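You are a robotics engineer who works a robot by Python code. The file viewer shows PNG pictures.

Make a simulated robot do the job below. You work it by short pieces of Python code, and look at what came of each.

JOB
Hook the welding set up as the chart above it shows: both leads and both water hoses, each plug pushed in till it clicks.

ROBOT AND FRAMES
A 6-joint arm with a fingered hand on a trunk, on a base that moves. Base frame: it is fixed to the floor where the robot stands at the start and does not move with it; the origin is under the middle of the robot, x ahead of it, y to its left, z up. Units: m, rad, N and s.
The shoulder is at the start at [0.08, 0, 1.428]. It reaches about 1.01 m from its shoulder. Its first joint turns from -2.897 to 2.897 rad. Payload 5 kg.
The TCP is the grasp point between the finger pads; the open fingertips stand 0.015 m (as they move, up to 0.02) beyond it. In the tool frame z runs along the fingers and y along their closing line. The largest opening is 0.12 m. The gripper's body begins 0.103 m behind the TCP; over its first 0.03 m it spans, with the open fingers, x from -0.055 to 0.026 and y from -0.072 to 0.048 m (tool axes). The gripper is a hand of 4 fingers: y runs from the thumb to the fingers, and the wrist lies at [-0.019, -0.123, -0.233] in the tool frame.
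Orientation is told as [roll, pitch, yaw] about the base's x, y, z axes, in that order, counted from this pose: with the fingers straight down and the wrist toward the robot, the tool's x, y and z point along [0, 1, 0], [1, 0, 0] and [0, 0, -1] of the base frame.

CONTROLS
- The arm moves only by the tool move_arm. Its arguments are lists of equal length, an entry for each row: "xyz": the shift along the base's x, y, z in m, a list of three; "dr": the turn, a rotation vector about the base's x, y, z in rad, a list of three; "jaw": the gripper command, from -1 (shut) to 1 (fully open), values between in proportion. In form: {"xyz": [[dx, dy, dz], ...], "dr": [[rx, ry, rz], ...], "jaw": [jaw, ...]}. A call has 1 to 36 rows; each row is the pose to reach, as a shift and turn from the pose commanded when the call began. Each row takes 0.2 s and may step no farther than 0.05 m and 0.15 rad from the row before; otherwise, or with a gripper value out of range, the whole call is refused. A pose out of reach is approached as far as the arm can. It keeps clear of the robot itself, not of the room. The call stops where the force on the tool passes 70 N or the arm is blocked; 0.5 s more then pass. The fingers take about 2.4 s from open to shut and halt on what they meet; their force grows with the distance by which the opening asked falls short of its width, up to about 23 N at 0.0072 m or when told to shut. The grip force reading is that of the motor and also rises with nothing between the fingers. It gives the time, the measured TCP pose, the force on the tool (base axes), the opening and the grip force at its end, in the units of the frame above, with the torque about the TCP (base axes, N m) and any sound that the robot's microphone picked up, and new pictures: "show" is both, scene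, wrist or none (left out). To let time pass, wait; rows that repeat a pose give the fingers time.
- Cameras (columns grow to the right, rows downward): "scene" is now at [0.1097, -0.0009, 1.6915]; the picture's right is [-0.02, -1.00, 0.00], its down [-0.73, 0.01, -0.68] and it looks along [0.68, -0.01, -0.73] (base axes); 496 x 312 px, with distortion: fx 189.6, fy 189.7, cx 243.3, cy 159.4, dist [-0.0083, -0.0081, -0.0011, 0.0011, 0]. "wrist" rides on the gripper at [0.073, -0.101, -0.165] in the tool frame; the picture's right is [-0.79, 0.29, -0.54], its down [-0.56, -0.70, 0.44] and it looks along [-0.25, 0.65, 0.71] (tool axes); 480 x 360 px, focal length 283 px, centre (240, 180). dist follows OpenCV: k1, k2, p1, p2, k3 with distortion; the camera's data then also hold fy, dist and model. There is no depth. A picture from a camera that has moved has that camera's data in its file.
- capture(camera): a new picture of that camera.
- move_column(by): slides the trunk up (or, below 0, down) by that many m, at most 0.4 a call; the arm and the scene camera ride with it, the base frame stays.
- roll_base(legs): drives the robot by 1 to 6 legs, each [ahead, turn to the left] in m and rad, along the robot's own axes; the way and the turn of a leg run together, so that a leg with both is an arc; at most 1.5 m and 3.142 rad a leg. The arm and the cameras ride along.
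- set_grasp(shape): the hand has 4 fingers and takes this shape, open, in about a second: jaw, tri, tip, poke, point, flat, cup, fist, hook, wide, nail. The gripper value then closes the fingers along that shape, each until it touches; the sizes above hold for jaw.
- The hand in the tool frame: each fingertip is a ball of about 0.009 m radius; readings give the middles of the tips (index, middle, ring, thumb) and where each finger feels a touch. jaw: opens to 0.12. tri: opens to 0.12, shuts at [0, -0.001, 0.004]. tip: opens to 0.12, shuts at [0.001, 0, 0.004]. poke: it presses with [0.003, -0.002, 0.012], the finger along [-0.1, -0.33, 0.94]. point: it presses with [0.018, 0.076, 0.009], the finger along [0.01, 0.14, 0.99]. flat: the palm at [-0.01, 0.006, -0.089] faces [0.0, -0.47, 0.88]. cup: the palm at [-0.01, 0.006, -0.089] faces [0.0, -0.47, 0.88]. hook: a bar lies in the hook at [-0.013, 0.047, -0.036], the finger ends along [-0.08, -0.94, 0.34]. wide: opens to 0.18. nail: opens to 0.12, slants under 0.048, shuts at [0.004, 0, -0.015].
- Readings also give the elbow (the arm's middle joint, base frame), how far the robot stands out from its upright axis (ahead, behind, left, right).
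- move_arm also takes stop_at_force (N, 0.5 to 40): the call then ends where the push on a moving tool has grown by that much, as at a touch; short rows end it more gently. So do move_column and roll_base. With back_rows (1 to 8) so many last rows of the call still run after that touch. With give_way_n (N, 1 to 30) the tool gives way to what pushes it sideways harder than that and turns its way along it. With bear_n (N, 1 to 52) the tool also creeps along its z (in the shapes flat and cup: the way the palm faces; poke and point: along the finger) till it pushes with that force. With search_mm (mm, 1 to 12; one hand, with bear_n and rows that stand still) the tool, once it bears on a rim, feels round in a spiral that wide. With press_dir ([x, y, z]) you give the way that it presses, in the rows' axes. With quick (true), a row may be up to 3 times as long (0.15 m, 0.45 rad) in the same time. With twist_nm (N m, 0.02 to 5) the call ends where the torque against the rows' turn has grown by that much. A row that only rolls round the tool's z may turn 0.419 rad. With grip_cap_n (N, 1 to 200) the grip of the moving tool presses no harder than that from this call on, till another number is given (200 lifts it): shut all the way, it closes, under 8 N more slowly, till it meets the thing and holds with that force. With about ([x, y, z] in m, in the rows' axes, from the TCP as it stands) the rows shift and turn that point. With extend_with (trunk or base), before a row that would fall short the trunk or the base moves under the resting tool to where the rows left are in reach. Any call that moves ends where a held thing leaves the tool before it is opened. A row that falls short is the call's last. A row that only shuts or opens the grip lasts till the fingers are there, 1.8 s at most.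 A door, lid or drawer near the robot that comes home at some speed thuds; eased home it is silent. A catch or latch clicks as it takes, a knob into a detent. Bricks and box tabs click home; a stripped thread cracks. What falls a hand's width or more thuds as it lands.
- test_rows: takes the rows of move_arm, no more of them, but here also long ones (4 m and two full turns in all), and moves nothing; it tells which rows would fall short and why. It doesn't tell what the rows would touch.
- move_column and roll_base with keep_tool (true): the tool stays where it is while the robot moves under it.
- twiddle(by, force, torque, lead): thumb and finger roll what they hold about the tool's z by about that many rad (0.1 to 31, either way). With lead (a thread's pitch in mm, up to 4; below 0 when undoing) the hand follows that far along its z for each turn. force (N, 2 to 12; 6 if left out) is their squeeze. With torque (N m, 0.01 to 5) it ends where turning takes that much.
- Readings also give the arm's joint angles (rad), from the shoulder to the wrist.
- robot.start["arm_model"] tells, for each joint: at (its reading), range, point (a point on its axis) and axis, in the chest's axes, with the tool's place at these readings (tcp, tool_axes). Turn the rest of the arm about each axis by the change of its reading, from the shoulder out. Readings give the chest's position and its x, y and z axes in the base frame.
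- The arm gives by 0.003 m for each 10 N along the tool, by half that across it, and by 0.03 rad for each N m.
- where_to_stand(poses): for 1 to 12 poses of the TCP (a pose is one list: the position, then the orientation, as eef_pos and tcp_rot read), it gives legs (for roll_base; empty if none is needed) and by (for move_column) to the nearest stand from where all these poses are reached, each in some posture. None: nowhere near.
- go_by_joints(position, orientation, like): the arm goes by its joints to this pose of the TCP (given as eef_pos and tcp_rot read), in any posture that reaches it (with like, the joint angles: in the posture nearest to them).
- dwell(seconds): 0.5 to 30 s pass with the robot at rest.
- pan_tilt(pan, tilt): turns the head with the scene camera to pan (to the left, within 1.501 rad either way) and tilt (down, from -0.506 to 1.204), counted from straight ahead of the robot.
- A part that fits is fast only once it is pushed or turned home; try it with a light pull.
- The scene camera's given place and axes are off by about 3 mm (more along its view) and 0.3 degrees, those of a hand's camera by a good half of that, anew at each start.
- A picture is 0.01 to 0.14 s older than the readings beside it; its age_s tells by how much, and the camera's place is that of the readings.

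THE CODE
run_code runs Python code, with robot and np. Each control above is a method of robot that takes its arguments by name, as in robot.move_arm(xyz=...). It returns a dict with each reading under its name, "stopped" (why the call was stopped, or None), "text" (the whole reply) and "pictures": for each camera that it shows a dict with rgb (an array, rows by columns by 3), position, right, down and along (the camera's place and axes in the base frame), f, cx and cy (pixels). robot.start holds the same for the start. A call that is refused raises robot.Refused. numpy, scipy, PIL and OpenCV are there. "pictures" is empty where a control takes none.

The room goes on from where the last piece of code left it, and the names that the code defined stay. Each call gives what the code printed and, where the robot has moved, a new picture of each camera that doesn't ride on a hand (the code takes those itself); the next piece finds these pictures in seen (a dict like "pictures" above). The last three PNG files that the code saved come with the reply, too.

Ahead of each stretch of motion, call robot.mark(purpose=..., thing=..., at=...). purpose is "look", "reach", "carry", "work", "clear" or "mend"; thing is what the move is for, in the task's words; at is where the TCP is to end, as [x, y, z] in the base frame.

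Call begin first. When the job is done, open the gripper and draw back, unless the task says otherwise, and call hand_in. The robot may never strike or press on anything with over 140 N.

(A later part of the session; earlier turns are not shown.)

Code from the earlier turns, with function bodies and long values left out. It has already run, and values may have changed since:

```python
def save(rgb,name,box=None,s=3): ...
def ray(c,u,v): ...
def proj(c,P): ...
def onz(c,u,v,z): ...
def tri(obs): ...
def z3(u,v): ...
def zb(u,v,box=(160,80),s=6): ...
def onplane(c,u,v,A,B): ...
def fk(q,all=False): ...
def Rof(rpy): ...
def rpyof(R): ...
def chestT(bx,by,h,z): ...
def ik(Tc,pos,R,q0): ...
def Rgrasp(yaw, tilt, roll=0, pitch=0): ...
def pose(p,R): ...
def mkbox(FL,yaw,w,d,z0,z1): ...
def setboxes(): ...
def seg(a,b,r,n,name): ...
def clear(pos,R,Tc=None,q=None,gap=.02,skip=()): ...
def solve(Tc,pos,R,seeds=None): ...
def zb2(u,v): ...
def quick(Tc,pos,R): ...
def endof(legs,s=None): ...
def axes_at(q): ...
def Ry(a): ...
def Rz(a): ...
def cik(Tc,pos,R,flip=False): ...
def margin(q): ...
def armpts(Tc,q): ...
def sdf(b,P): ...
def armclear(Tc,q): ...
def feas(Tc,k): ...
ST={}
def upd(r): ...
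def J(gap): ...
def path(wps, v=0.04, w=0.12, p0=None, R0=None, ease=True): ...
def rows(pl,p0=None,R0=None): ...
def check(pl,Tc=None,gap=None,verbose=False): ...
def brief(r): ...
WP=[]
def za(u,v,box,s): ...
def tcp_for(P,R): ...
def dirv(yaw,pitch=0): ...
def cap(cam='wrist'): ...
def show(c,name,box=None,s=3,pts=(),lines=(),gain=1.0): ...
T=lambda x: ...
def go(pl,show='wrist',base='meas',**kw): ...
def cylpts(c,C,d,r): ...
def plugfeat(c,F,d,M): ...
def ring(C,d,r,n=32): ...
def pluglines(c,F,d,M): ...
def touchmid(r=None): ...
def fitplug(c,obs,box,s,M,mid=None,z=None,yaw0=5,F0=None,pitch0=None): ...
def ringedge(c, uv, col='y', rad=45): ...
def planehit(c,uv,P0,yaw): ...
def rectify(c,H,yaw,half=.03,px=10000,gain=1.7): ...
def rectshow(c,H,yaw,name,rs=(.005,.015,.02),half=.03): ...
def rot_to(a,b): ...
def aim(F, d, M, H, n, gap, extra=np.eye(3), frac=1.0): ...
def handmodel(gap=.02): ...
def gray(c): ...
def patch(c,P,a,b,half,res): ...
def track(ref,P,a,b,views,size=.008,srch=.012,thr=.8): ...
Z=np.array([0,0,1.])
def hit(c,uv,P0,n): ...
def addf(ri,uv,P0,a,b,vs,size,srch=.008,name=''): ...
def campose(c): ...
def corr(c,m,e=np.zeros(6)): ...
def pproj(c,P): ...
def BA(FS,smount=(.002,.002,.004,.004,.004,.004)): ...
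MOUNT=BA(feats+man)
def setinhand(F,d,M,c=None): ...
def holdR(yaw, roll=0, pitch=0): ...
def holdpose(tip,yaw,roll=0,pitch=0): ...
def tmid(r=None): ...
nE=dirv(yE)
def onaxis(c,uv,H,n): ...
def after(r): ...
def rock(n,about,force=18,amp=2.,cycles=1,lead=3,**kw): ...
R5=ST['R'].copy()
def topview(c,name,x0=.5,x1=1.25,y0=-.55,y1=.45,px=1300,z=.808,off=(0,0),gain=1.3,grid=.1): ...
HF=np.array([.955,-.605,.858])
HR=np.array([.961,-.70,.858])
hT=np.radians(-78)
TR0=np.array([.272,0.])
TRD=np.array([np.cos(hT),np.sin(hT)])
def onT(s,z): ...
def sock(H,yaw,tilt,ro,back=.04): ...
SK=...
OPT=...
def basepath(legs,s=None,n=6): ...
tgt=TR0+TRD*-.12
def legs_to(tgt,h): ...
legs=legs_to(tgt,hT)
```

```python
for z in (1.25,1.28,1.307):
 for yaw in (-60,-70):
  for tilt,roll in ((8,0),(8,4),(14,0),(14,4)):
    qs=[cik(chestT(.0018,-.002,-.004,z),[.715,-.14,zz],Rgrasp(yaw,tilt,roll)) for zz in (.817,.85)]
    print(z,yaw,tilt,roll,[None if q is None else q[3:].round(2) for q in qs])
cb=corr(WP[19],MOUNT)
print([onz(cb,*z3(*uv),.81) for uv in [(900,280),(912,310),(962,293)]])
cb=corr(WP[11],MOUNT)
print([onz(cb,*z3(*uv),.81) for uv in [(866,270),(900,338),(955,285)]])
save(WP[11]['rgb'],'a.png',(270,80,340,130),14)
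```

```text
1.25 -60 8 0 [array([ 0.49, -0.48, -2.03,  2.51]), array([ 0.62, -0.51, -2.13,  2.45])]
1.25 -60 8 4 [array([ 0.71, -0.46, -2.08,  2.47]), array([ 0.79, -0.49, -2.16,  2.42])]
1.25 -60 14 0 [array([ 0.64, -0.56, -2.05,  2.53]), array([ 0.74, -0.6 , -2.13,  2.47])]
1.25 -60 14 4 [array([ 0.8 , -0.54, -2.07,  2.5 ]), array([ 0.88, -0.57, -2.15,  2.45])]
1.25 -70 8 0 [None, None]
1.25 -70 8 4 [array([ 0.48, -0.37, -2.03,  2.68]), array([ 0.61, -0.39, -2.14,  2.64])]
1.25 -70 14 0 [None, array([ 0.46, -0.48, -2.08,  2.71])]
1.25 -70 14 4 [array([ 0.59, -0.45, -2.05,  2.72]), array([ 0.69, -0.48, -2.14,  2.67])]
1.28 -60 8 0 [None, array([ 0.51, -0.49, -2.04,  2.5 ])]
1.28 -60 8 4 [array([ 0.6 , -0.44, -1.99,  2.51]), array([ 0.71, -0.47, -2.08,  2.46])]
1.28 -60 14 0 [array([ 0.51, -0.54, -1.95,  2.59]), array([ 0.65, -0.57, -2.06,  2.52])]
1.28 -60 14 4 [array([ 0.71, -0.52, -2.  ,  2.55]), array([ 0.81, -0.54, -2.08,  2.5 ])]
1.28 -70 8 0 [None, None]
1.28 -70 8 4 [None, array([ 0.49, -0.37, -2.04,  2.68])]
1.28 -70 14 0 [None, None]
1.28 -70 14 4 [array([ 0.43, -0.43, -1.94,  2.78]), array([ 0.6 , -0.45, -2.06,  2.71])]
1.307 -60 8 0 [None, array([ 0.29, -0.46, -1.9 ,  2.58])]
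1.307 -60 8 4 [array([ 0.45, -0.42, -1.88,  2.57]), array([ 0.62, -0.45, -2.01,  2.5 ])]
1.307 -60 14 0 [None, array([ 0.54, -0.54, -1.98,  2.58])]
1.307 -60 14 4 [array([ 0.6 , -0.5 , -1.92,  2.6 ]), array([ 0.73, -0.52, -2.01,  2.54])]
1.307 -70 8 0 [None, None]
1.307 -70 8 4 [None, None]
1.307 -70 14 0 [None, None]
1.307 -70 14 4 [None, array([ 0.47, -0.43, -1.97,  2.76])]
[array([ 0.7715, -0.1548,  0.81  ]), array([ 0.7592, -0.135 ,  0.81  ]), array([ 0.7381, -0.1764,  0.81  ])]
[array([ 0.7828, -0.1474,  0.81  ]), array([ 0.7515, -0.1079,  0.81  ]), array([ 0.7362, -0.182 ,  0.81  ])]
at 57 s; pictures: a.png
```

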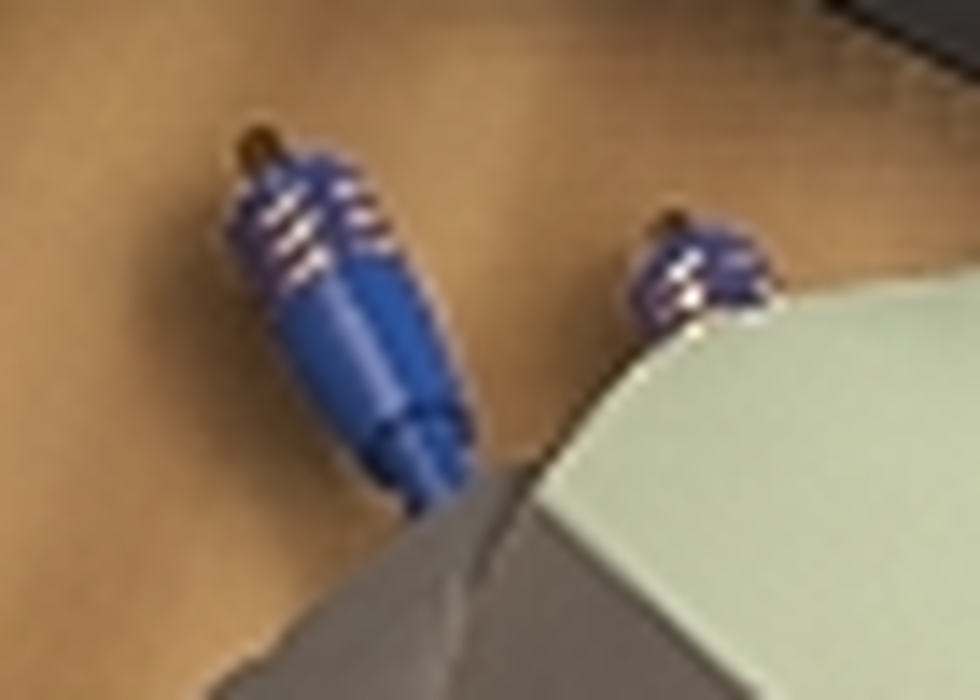

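```python
TR0=np.array([.255,0.])
tgt=TR0+TRD*-.25;legs=legs_to(tgt,hT);print(tgt,legs)
Ph=np.array([.72,-.06,.92]);Rh=Rgrasp(-25,10,22)
for b in basepath(legs,n=3): print(b.round(2),[None if q is None else q.round(2) for q in (cik(chestT(*b,1.307),Ph,Rh),cik(chestT(*b,1.41),Ph,Rh))])
for yaw in (-62,-70): print(yaw,cik(onT(-.25,1.41),[.715,-.145,.818],Rgrasp(yaw,10,-3)),cik(onT(-.25,1.41),[.715,-.145,.86],Rgrasp(yaw,10,-3)))
p0=ST['cp']+nE*.002
pl=[(p0,R5,J(.04)),(p0,R5,J(.04))]+path([(p0+[-.01,0,.045],Rgrasp(3,13,3),J(.04)),(Ph,Rh,J(.04))],p0=p0,R0=R5)
pl=[(a,b,J(.04)) for a,b,_ in pl];check(pl)
```

```text
[0.203  0.2445] [[0.0, 0.891187716353188], [0.31811859687365784, 0.0], [0.0, -2.248544532908765]]
[ 0.   -0.    0.29] [array([ 0.34,  0.71,  0.  ,  1.44, -0.35, -2.09,  1.86]), array([ 0.34,  0.62,  0.  ,  1.29, -0.31, -1.86,  1.95])]
[ 0.   -0.    0.59] [array([ 0.67,  0.74,  0.  ,  1.38, -0.34, -2.05,  1.84]), array([ 0.67,  0.65,  0.  ,  1.23, -0.31, -1.83,  1.92])]
[ 0.   -0.    0.89] [array([ 1.  ,  0.78,  0.  ,  1.3 , -0.33, -2.01,  1.83]), array([ 1.  ,  0.7 ,  0.  ,  1.14, -0.31, -1.78,  1.91])]
[0.07 0.08 0.89] [array([ 1.15,  0.66,  0.  ,  1.53, -0.33, -2.07,  1.65]), array([ 1.15,  0.56,  0.  ,  1.39, -0.3 , -1.84,  1.73])]
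[0.14 0.16 0.89] [array([ 1.33,  0.59,  0.  ,  1.68, -0.31, -2.09,  1.48]), array([ 1.33,  0.47,  0.  ,  1.54, -0.28, -1.86,  1.55])]
[0.2  0.24 0.89] [array([ 1.52,  0.55,  0.  ,  1.73, -0.27, -2.08,  1.3 ]), array([ 1.52,  0.44,  0.  ,  1.6 , -0.24, -1.83,  1.37])]
[0.2  0.24 0.14] [array([ 0.73,  0.45,  0.  ,  1.92, -0.29, -2.17,  1.31]), array([ 0.73,  0.32,  0.  ,  1.79, -0.26, -1.91,  1.4 ])]
[ 0.2   0.24 -0.61] [array([-0.14,  0.42,  0.  ,  1.98, -0.33, -2.22,  1.4 ]), array([-0.14,  0.28,  0.  ,  1.85, -0.28, -1.96,  1.5 ])]
[ 0.2   0.24 -1.36] [array([-1.  ,  0.48,  0.  ,  1.87, -0.34, -2.2 ,  1.51]), array([-1.  ,  0.35,  0.  ,  1.74, -0.3 , -1.95,  1.6 ])]
-62 [-1.0394  0.6772  0.      0.7716 -0.6172 -1.8211  2.344 ] [-1.0394  0.6499  0.      0.9461 -0.6451 -1.9401  2.2529]
-70 [-1.0265  0.7751  0.      0.5845 -0.5573 -1.8162  2.5022] [-1.0265  0.7237  0.      0.8097 -0.5884 -1.9624  2.4031]
rows 12 joint margin -0.10 at 11 clear (0.023, 'index', 'earth') at 0 max dq 0.09 end q [ 0.01  0.7   0.    1.46 -0.35 -2.11  1.89]
at 57 s; pictures: none, as the robot has not moved
```

```python
for Ph,Rh in [(np.array([.69,-.02,.91]),Rgrasp(0,28,15)),(np.array([.69,-.02,.90]),Rgrasp(5,30,20))]:
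    print([np.round(min(cik(chestT(*b,z),Ph,Rh)[5] for b in basepath(legs,n=4)),2) for z in (1.307,1.41)],cik(chestT(0,0,0,1.41),Ph,Rh),cik(chestT(0,0,.89,1.41),Ph,Rh))
Ph,Rh=np.array([.69,-.02,.905]),Rgrasp(3,30,18)
pl=[(p0,R5,J(.04)),(p0,R5,J(.04))]+path([(p0+[-.012,-.003,.045],Rgrasp(5,16,5),J(.04)),(Ph,Rh,J(.04))],p0=p0,R0=R5)
pl=[(a,b,J(.04)) for a,b,_ in pl];check(pl)
```

```text
[np.float64(-1.86), np.float64(-1.58)] [-0.0987  0.3028  0.      1.674  -0.4486 -1.5948  1.7924] [ 0.9177  0.3681  0.      1.5748 -0.3992 -1.5158  1.6997]
[np.float64(-1.83), np.float64(-1.51)] [-0.0381  0.2666  0.      1.6989 -0.3144 -1.5169  1.7238] [ 0.9774  0.3409  0.      1.5888 -0.2592 -1.4496  1.6216]
rows 10 joint margin 0.16 at 5 clear (0.023, 'index', 'earth') at 0 max dq 0.17 end q [-0.07  0.37  0.    1.88 -0.38 -1.8   1.66]
at 57 s; pictures: none, as the robot has not moved
```

```python
robot.mark(purpose='clear',thing='plug of the black lead in EARTH',at=list(map(float,Ph)))
r=go(pl,base='cmd');show(WP[-1],'a.png',None,3,gain=1.3)
```

```text
{'stopped': None, 'time': 59.5, 'eef_pos': [0.6888, -0.0212, 0.905], 'force': [-0.2, -0.1, -0.2], 'torque': [-0.05, 0.02, -0.03], 'finger_gap': 0.0404, 'grasp_force': 0.1, "joints allow a turn about the tool's z of": [0.349, -3.665]}
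tips [0.0111, 0.0286, 0.005] [-0.0004, -0.0297, 0.003] q [-0.063, 0.374, 0.0, 1.878, -0.38, -1.792, 1.658]
err [-0.0012 -0.0012  0.    ] [ 0.0039 -0.24    0.119 ]
WP 26
at 59 s; pictures: scene, w.png, a.png
```

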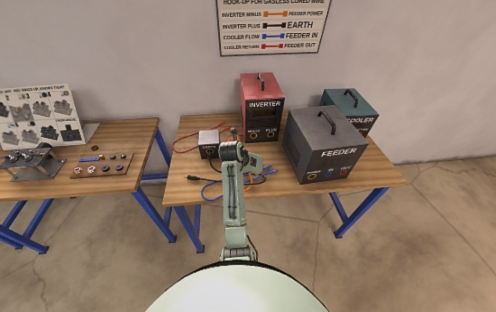

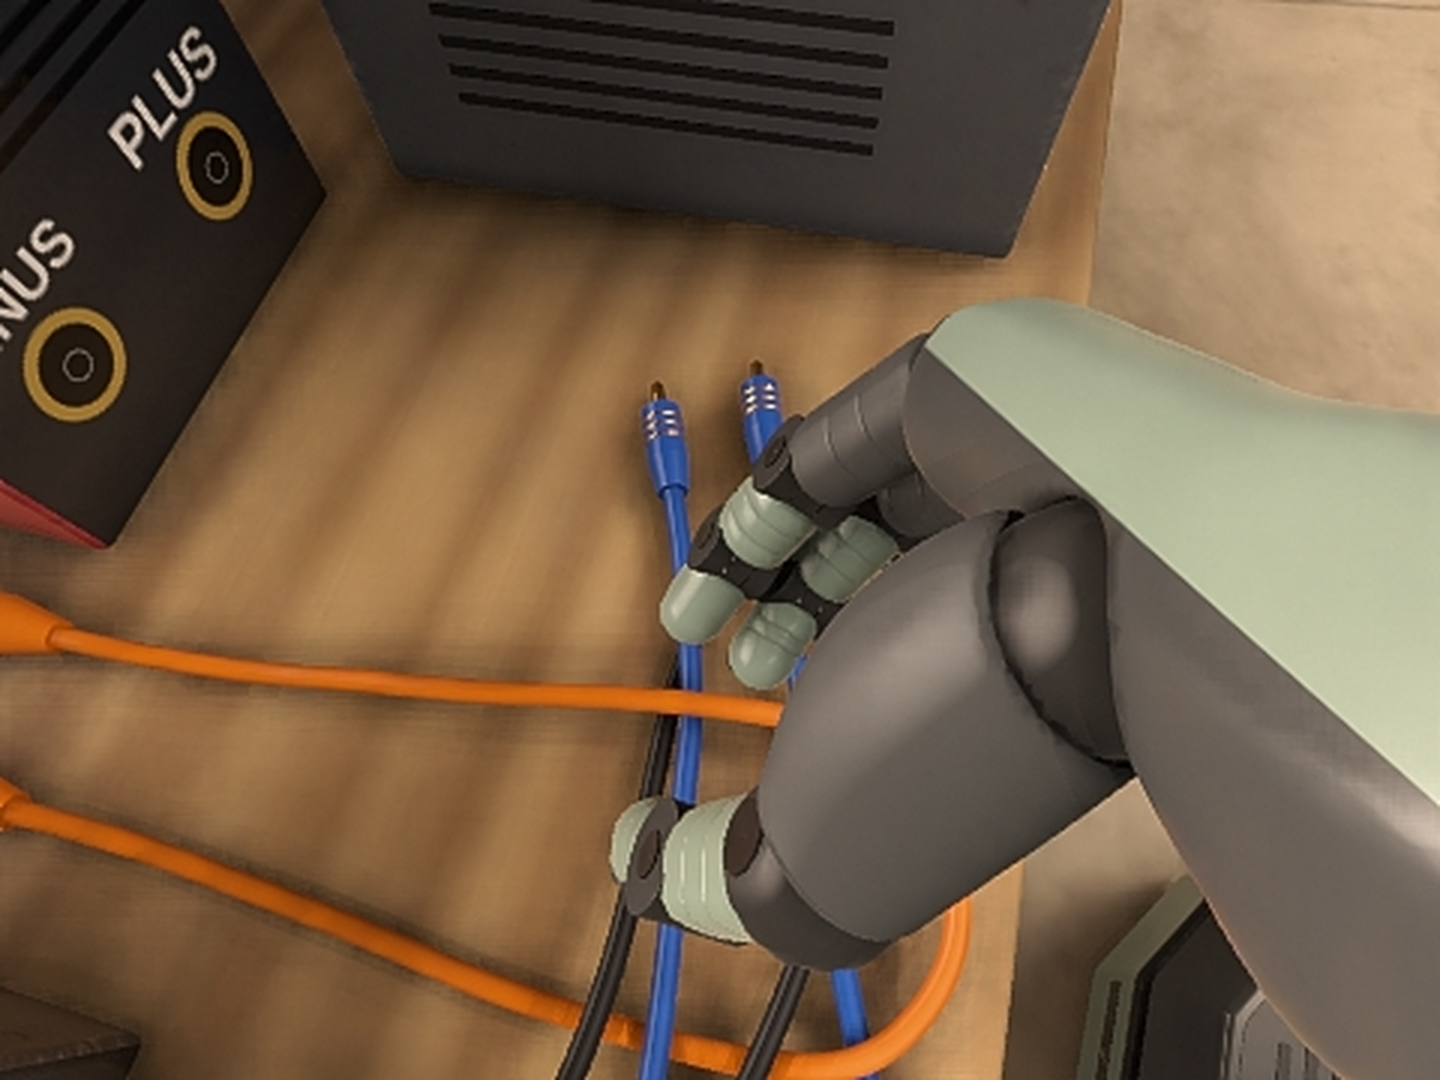

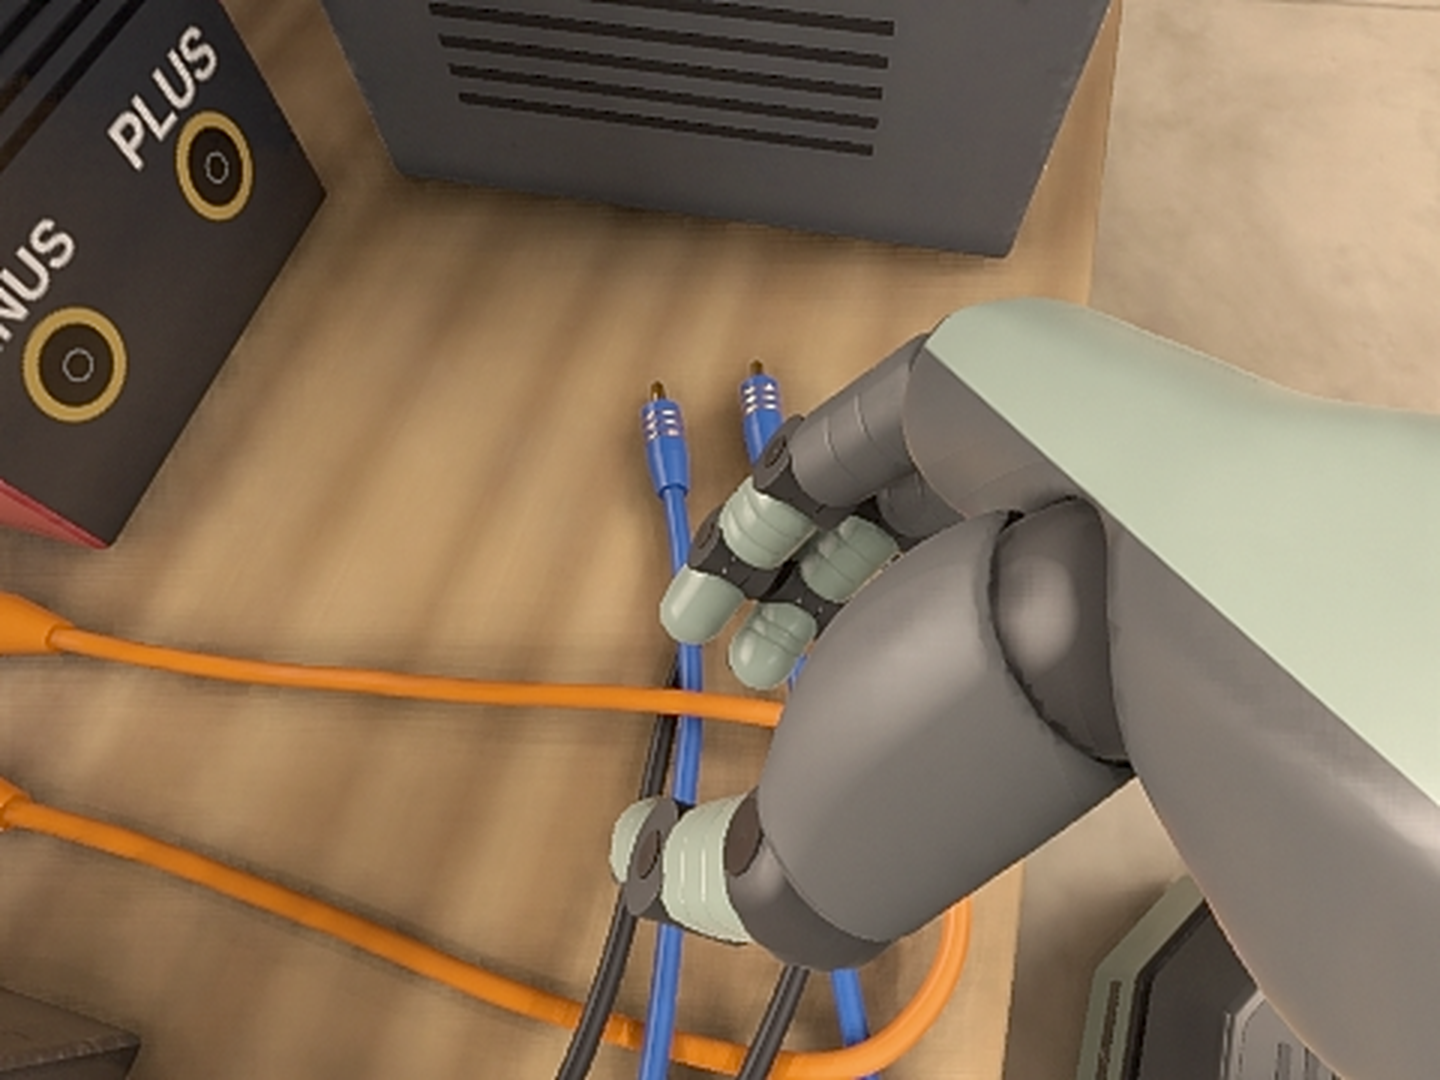

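```python
cw=corr(WP[26],MOUNT);C=lambda i:corr(WP[i],MOUNT)
HM=tri([(cw,*z3(78,365)),(C(4),*z3(507,150)),(C(11),*z3(521,55)),(C(19),*z3(536,60))]);print('minus',HM)
HP=tri([(cw,*z3(217,167)),(C(4),*z3(591,75)),(C(6),*z3(465,42))]);print('plus',HP)
print('invFL',tri([(cw,*z3(107,548)),(C(4),*z3(471,314)),(C(11),*z3(450,221))]),'invFR',onz(cw,*z3(326,194),.8))
print('feedFL',tri([(cw,*z3(1010,257)),(C(4),*z3(1157,228)),(C(11),*z3(1096,292))]),'feedBL',tri([(cw,*z3(402,174)),(C(4),*z3(678,145)),(C(11),*z3(672,80))]))
print('edge',onz(cw,*z3(1090,290),.8),onz(cw,*z3(1005,1075),.8))
print('base',[onz(cw,*z3(*uv),.15) for uv in [(1186,877),(1095,975),(1078,1078)]])
print('blue',[onz(cw,*z3(*uv),.81) for uv in [(657,382),(660,402),(672,488),(756,361),(759,378),(768,440)]])
print('or',[onz(cw,*z3(*uv),.811) for uv in [(52,633),(8,805)]])
show(cw,'a.png',(195,110,275,175),14,gain=1.2)
```

```text
minus (array([ 0.953 , -0.0706,  0.8577]), [0.0008, 0.0007, 0.0007, 0.0012])
plus (array([ 0.9627, -0.1713,  0.8572]), [0.001, 0.001, 0.0016])
invFL (array([ 0.9499, -0.0221,  0.801 ]), [0.001, 0.0009, 0.0013]) invFR [ 0.9703 -0.2187  0.8   ]
feedFL (array([ 0.6474, -0.2906,  0.7988]), [0.0005, 0.0009, 0.0004]) feedBL (array([ 0.9425, -0.2442,  0.7983]), [0.0003, 0.0006, 0.0006])
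edge [ 0.6089 -0.2821  0.8   ] [0.5787 0.0298 0.8   ]
base [array([ 0.251 , -0.1876,  0.15  ]), array([ 0.3227, -0.0643,  0.15  ]), array([0.3223, 0.0288, 0.15  ])]
blue [array([ 0.7712, -0.164 ,  0.81  ]), array([ 0.7663, -0.1552,  0.81  ]), array([ 0.7467, -0.1194,  0.81  ]), array([ 0.7358, -0.1879,  0.81  ]), array([ 0.7317, -0.1801,  0.81  ]), array([ 0.7183, -0.1529,  0.81  ])]
or [array([0.9394, 0.0146, 0.811 ]), array([0.9133, 0.07  , 0.811 ])]
at 59 s; pictures: a.png
```

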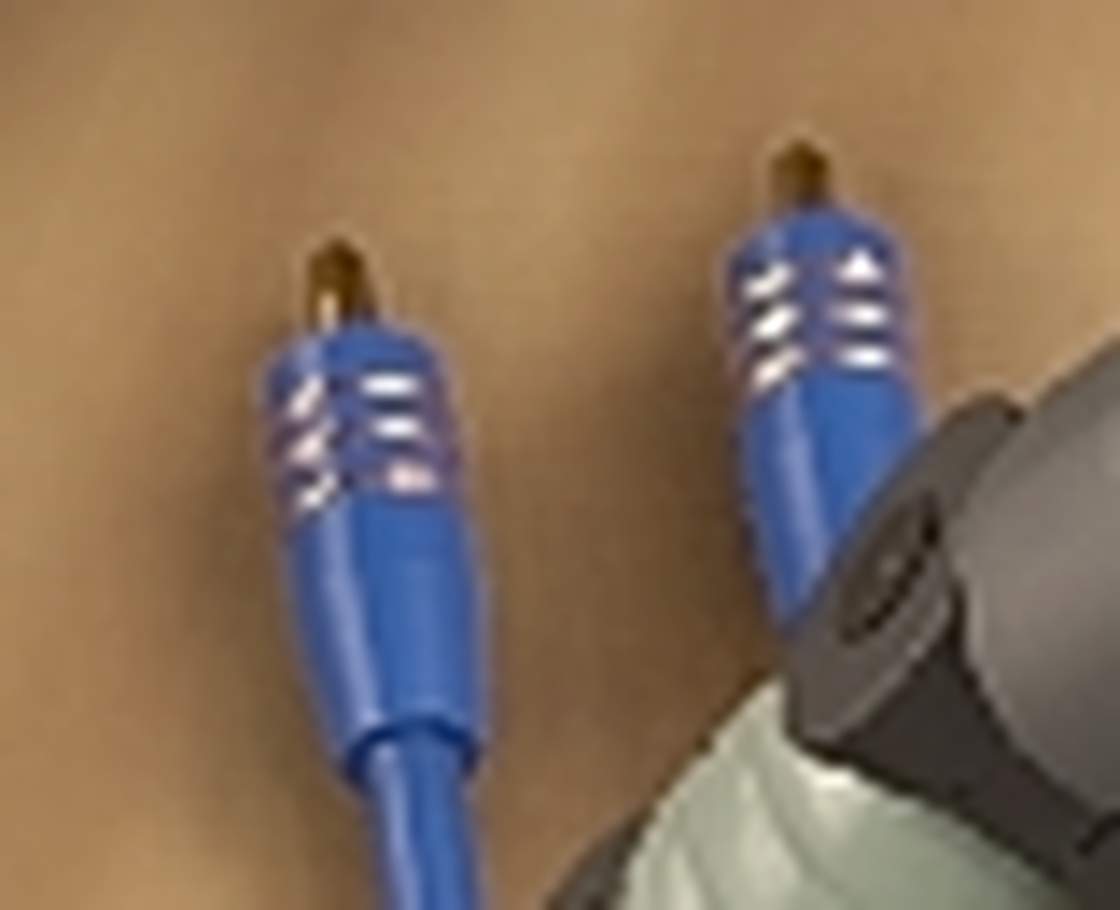

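```python
HM,HP=HM[0],HP[0]
BX=dict(inv=((.949,-.021),5.3,.2,.3,.29),feed=((.646,-.2895),8.8,.248,.3,.238),cool=((.95,-.548),3.5,.203,.3,.19),earth=((.822,.2225),5,.11,.12,.109));BOX=setboxes()
robot.mark(purpose='reach',thing='near plug of the blue hose',at=[.72,-.155,.815])
r=robot.roll_base(legs=legs_to(tgt,hT),keep_tool=True);upd(r);print(r['text'])
```

```text
time: 91.5
eef_pos: [0.6929, -0.012, 0.9052]
tcp_rot: [0.524, 0.309, -1.507]
force: [1.0, -0.1, 0.6]
torque: [-0.02, -0.01, -0.02]
finger_gap: 0.0404
grasp_force: 0.0
shape: tri
fingertips: [[0.0111, 0.0286, 0.005], [-0.0119, 0.0286, 0.005], [-0.0327, -0.0081, -0.0649], [-0.0004, -0.0297, 0.003]]
joint angles: [-0.974, 0.145, 0.0, 2.22, -0.164, -1.813, 1.3]
elbow: [0.3097, 0.1317, 0.9138]
trunk travel left (down, up): [-0.586, 0.254]
robot x, y, heading: [0.1972, 0.244, -1.349]
stands out: [0.439, 0.296, 0.444, 0.338]
chest position: [0.1997, 0.247, 1.3071]
chest axes: [[0.2235, -0.9747, 0.0], [0.9747, 0.2235, -0.0001], [0.0001, 0.0001, 1.0]]
head pan, tilt: [-0.017, 0.822]
at 91 s; pictures: scene
```

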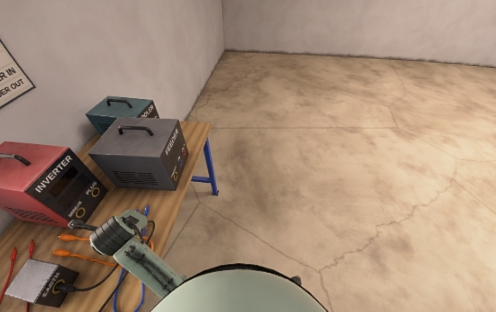

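```python
r=robot.move_column(by=.105,keep_tool=True);upd(r);brief(r)
r=robot.pan_tilt(pan=1.05,tilt=.9);upd(r);brief(r)
S8=r['pictures']['scene'];save(S8['rgb'],'b.png',None,3);topview(S8,'a.png')
c=cap();cw=corr(c,MOUNT)
print(robot.test_rows(xyz=[[.02,0,0]],dr=[[0,0,0]],jaw=[ST['jaw']])['text'],ST['p']+ST['R']@np.array(r['fingertips'][0]))
show(cw,'c.png',None,3,pts=[HM,HP,[.7712,-.164,.81],[.7358,-.1879,.81],[.6474,-.2906,.7988]])
```

```text
{'stopped': None, 'time': 93.6, 'eef_pos': [0.6932, -0.0127, 0.9041], 'force': [0.8, 0.2, -0.2], 'torque': [-0.04, 0.01, -0.04], 'finger_gap': 0.0404, 'grasp_force': 0.0}
tips [0.0111, 0.0286, 0.005] [-0.0004, -0.0297, 0.003] q [-0.974, 0.01, 0.0, 2.037, -0.159, -1.499, 1.351]
{'stopped': None, 'time': 95.3, 'eef_pos': [0.6933, -0.0127, 0.9046], 'force': [0.1, 0.3, 0.0], 'torque': [0.01, 0.02, 0.01], 'finger_gap': 0.0404, 'grasp_force': 0.1}
tips [0.0111, 0.0286, 0.005] [-0.0004, -0.0297, 0.003] q [-0.974, 0.01, 0.0, 2.039, -0.159, -1.501, 1.351]
WP 27
every row is in reach
fingertips at the last pose, as now bent (base frame): [[0.727, -0.04, 0.897], [0.708, -0.038, 0.887], [0.653, -0.021, 0.945], [0.712, 0.016, 0.911]] [ 0.7071 -0.0395  0.8971]
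at 95 s; pictures: scene, b.png, a.png, c.png
```

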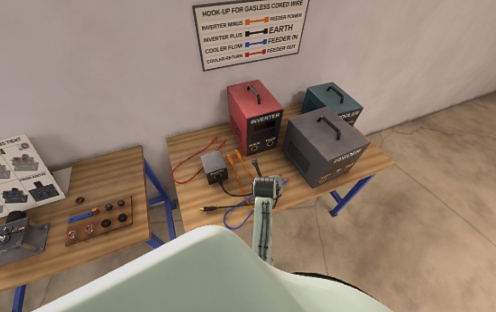

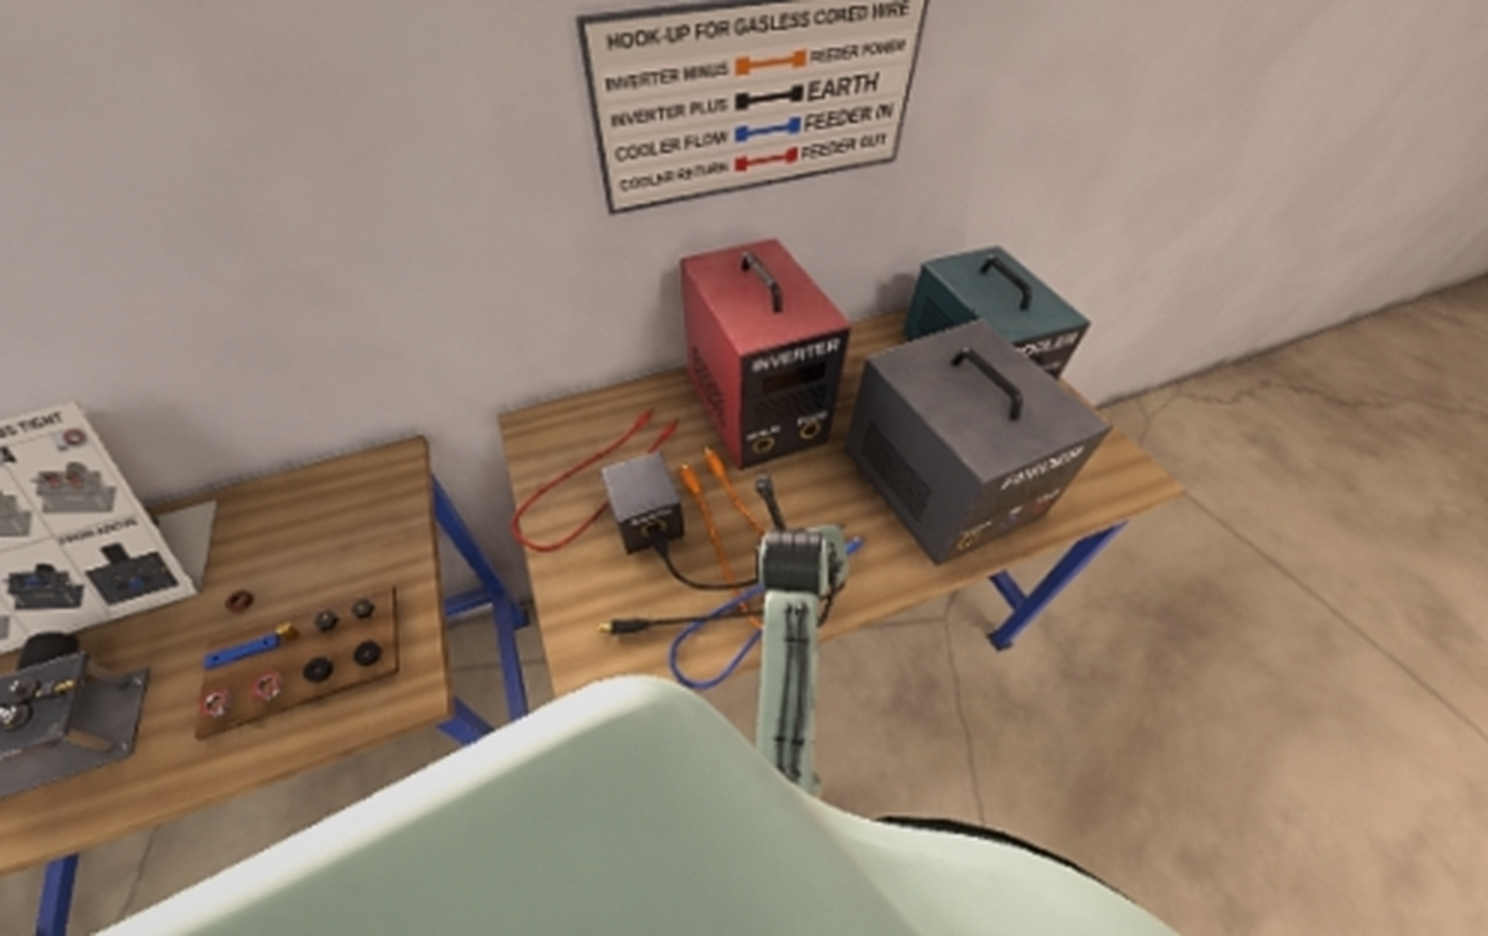

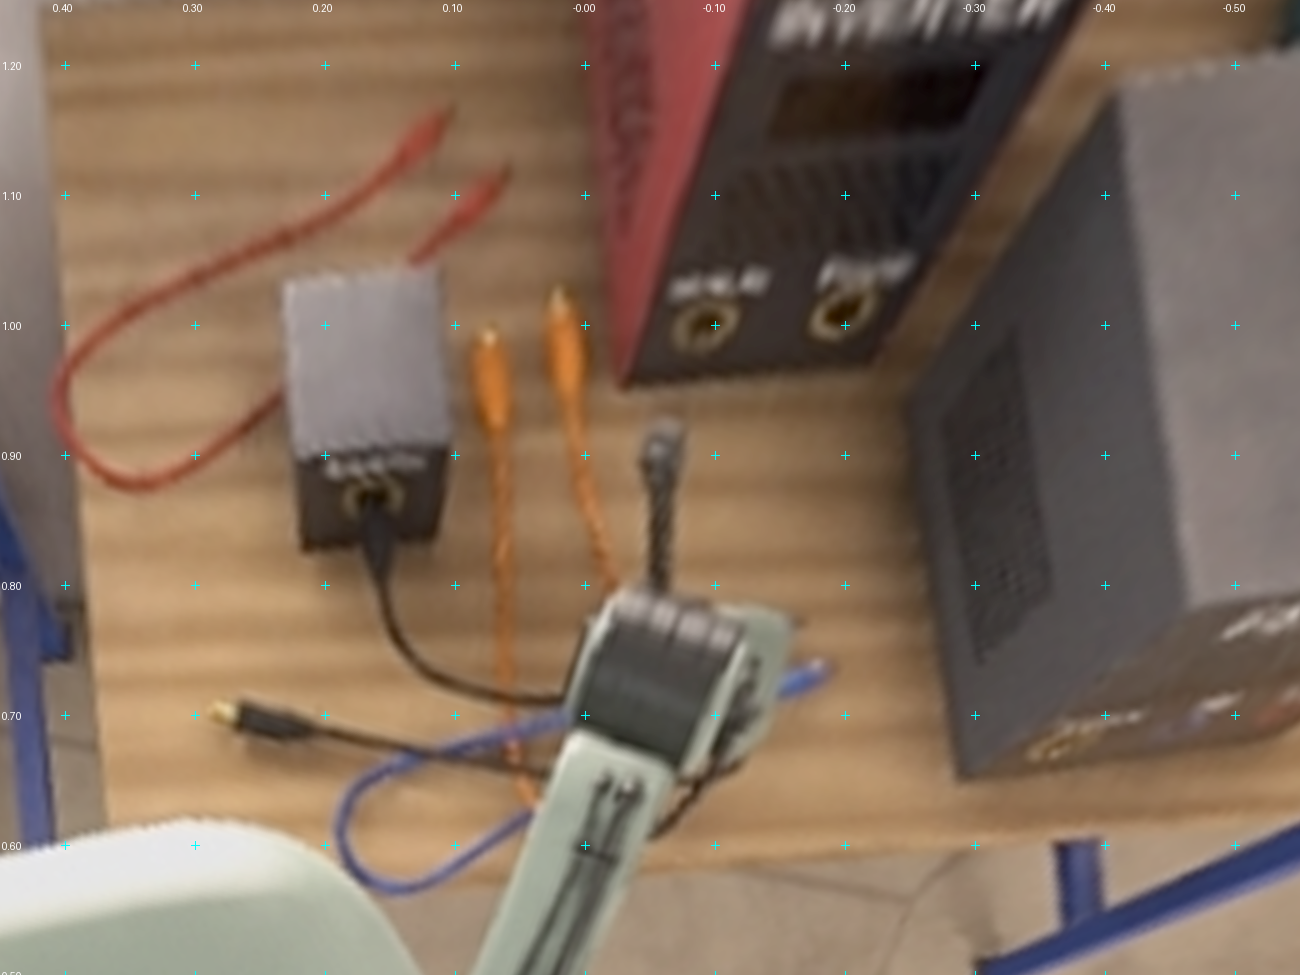

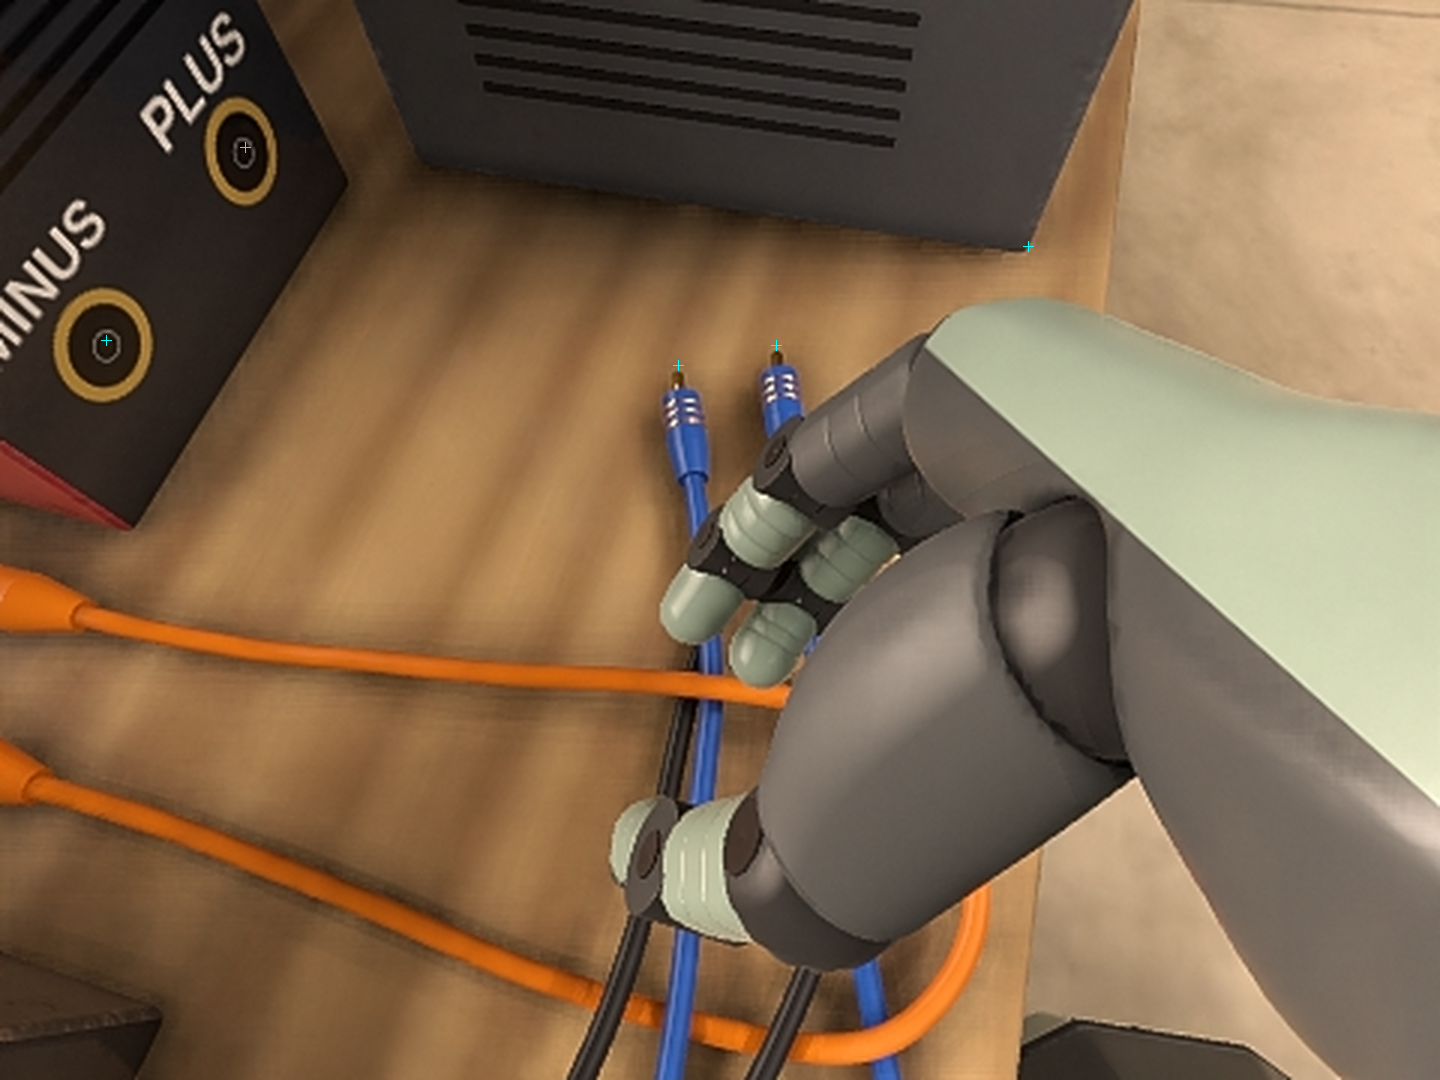

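```python
HOSE=dict(r=.0087,Lp=.013,rp=.0028,Lb=.026)
Rg=Rgrasp(-63,7,-2);Gp=np.array([.717,-.150,.812]);Pg=Gp+dirv(-153)*.003+Z*.005
pl=path([(Pg+[0,.03,.05],Rgrasp(-45,14,6),J(.034)),(Pg+Z*.028,Rg,J(.031))],v=.035,w=.125)
check(pl);check([(Pg,Rg,J(.031))])
print(robot.test_rows(**rows(pl))['text'])
```

```text
rows 12 joint margin 0.11 at 10 clear (0.071, 'knuck', 'table') at 11 max dq 0.18 end q [-0.99  0.7   0.    0.82 -0.59 -1.89  2.27]
rows 1 joint margin 0.20 at 0 clear (0.043, 'knuck', 'table') at 0 max dq 0.00 end q [-0.99  0.73  0.    0.68 -0.57 -1.8   2.33]
every row is in reach
fingertips at the last pose, as now bent (base frame): [[0.694, -0.175, 0.843], [0.684, -0.156, 0.84], [0.705, -0.111, 0.906], [0.741, -0.138, 0.841]]
at 95 s; pictures: scene
```

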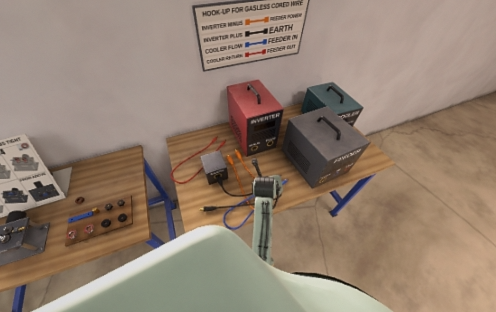

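```python
r=go(pl);c=WP[-1];show(c,'a.png',(130,190,290,330),7,gain=1.4)
```

```text
{'stopped': None, 'time': 98.3, 'eef_pos': [0.7136, -0.1508, 0.8449], 'force': [-1.0, 1.0, 0.4], 'torque': [-0.02, 0.0, 0.02], 'finger_gap': 0.0323, 'grasp_force': 0.0, "joints allow a turn about the tool's z of": [0.524, -4.538]}
tips [0.0103, 0.0252, 0.0051] [-0.0004, -0.0265, 0.0032] q [-0.991, 0.7, 0.0, 0.827, -0.59, -1.899, 2.265]
err [-0.0007  0.0006 -0.0001] [ 0.2115 -0.0147  0.0714]
WP 28
at 98 s; pictures: scene, w.png, a.png
```

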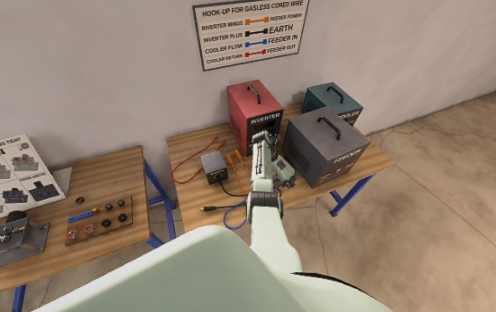

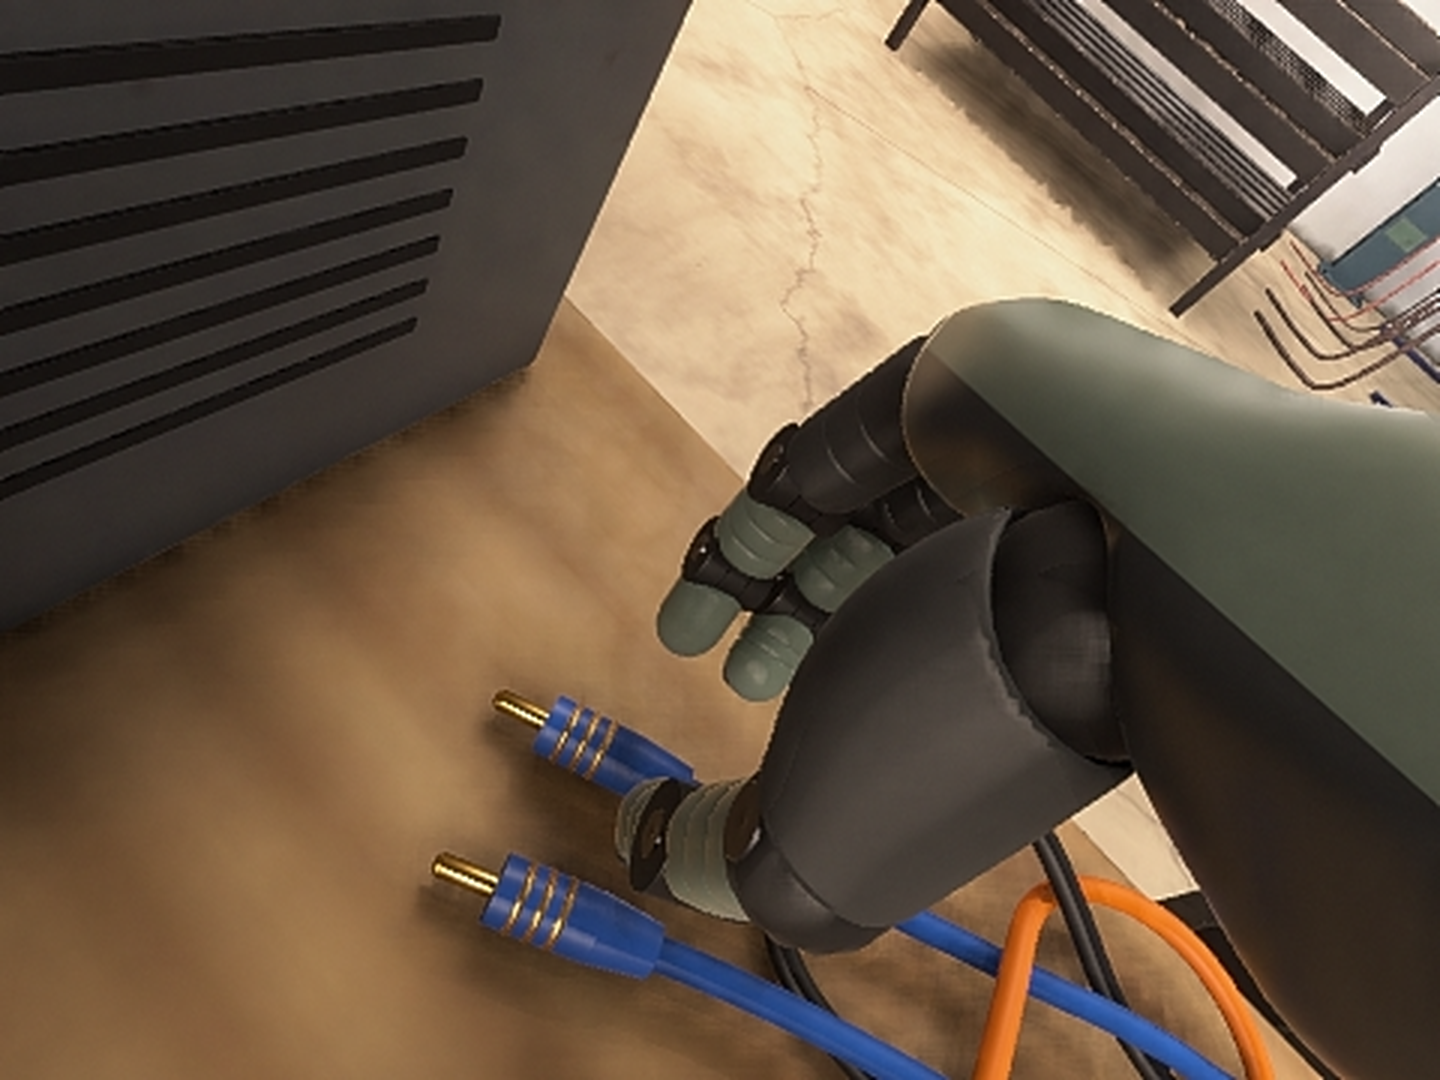

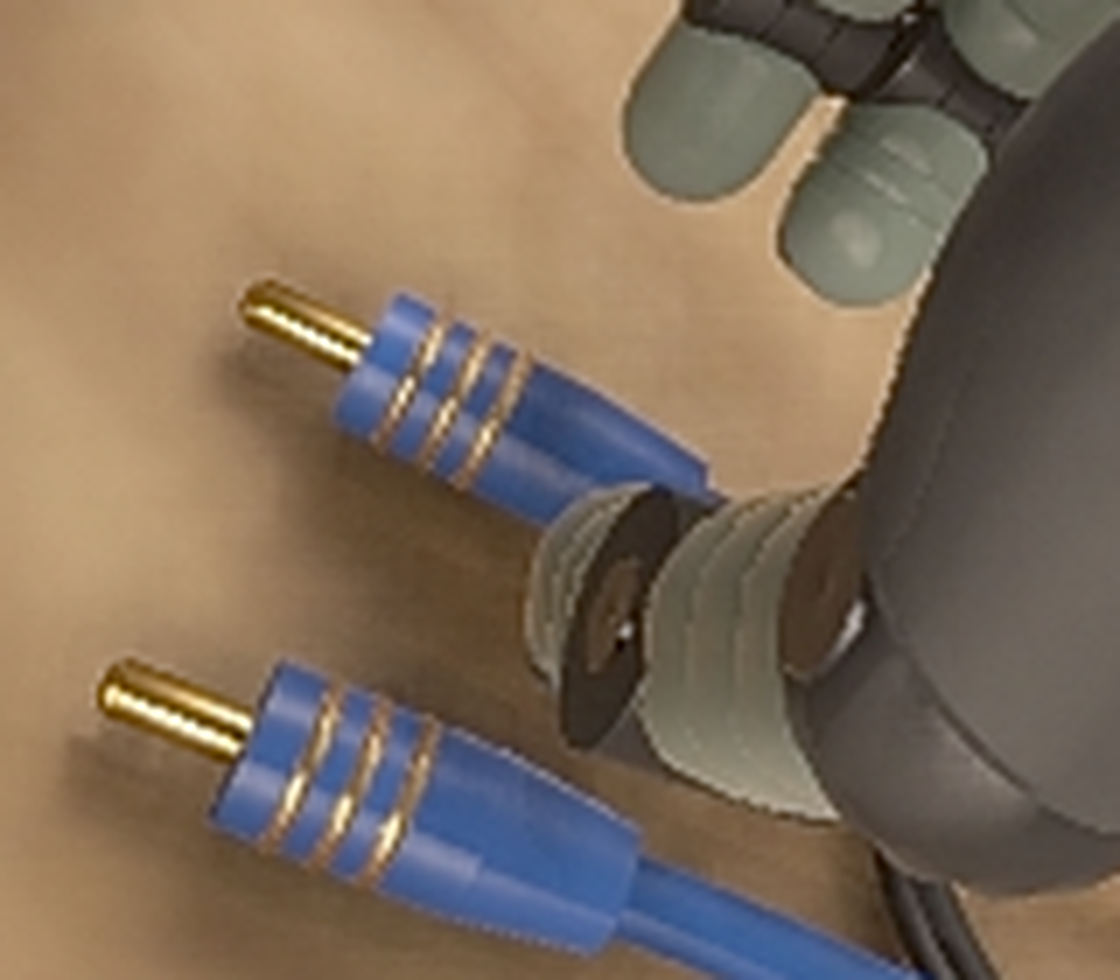

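```python
cc=C(28);c26=C(26);b1=(130,190);b0=(195,110)
t2=tri([(cc,*za(243,300,b1,7)),(c26,*za(799,150,b0,14))]);t1=tri([(cc,*za(100,685,b1,7)),(c26,*za(335,250,b0,14))])
e1=tri([(cc,*za(618,893,b1,7)),(c26,*za(415,765,b0,14))]);print(t2,t1,e1)
for uv in [(100,685),(283,662),(211,820),(510,750),(445,915),(642,832),(592,955),(640,858),(618,935),(128,657),(108,715)]: print(uv,onz(cc,*za(*uv,b1,7),.809))
print([onz(cc,*za(*uv,b1,7),.809) for uv in [(243,300),(401,291),(333,420),(710,465)]])
```

```text
(array([ 0.7362, -0.1892,  0.8077]), [0.0001, 0.0001]) (array([ 0.7716, -0.1644,  0.8086]), [0.0002, 0.0002]) (array([ 0.7444, -0.1164,  0.8125]), [0.0003, 0.0003])
(100, 685) [ 0.7716 -0.1645  0.809 ]
(283, 662) [ 0.7563 -0.1554  0.809 ]
(211, 820) [ 0.7704 -0.1479  0.809 ]
(510, 750) [ 0.7428 -0.1339  0.809 ]
(445, 915) [ 0.758  -0.1265  0.809 ]
(642, 832) [ 0.7367 -0.1186  0.809 ]
(592, 955) [ 0.7486 -0.1138  0.809 ]
(640, 858) [ 0.7386 -0.117   0.809 ]
(618, 935) [ 0.7453 -0.1132  0.809 ]
(128, 657) [ 0.768 -0.165  0.809]
(108, 715) [ 0.7725 -0.1617  0.809 ]
[array([ 0.7368, -0.189 ,  0.809 ]), array([ 0.7209, -0.1801,  0.809 ]), array([ 0.7368, -0.1725,  0.809 ]), array([ 0.7027, -0.1425,  0.809 ])]
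at 98 s; pictures: none, as the robot has not moved
```

```python
HOSE=dict(r=.0079,Lp=.0153,rp=.0028,Lb=.025)
Fb=np.array([.7288,-.1763,.8085]);db=dirv(-60,-3.5)
Gp=Fb-db*.030;Rg=Rgrasp(-60,7,-2);Pg=Gp+dirv(-150)*.002;Pg[2]=.8175
pl=[(Pg+Z*.016,Rg,J(.031)),(Pg+Z*.006,Rg,J(.031)),(Pg,Rg,J(.031))];check(pl)
r=go(pl);show(WP[-1],'a.png',(130,170,290,310),7,gain=1.4)
```

```text
rows 3 joint margin 0.15 at 0 clear (0.044, 'knuck', 'table') at 2 max dq 0.04 end q [-1.    0.69  0.    0.76 -0.59 -1.81  2.27]
{'stopped': None, 'time': 99.4, 'eef_pos': [0.7136, -0.1536, 0.8187], 'force': [0.0, 0.9, 1.0], 'torque': [0.03, 0.01, -0.01], 'finger_gap': 0.0321, 'grasp_force': 0.1, "joints allow a turn about the tool's z of": [0.349, -4.363]}
tips [0.0103, 0.0252, 0.0051] [-0.0004, -0.0265, 0.0032] q [-0.995, 0.686, 0.0, 0.775, -0.597, -1.812, 2.272]
err [ 0.0015 -0.0022  0.0012] [-0.3129 -0.24   -0.1588]
WP 29
at 99 s; pictures: scene, w.png, a.png
```

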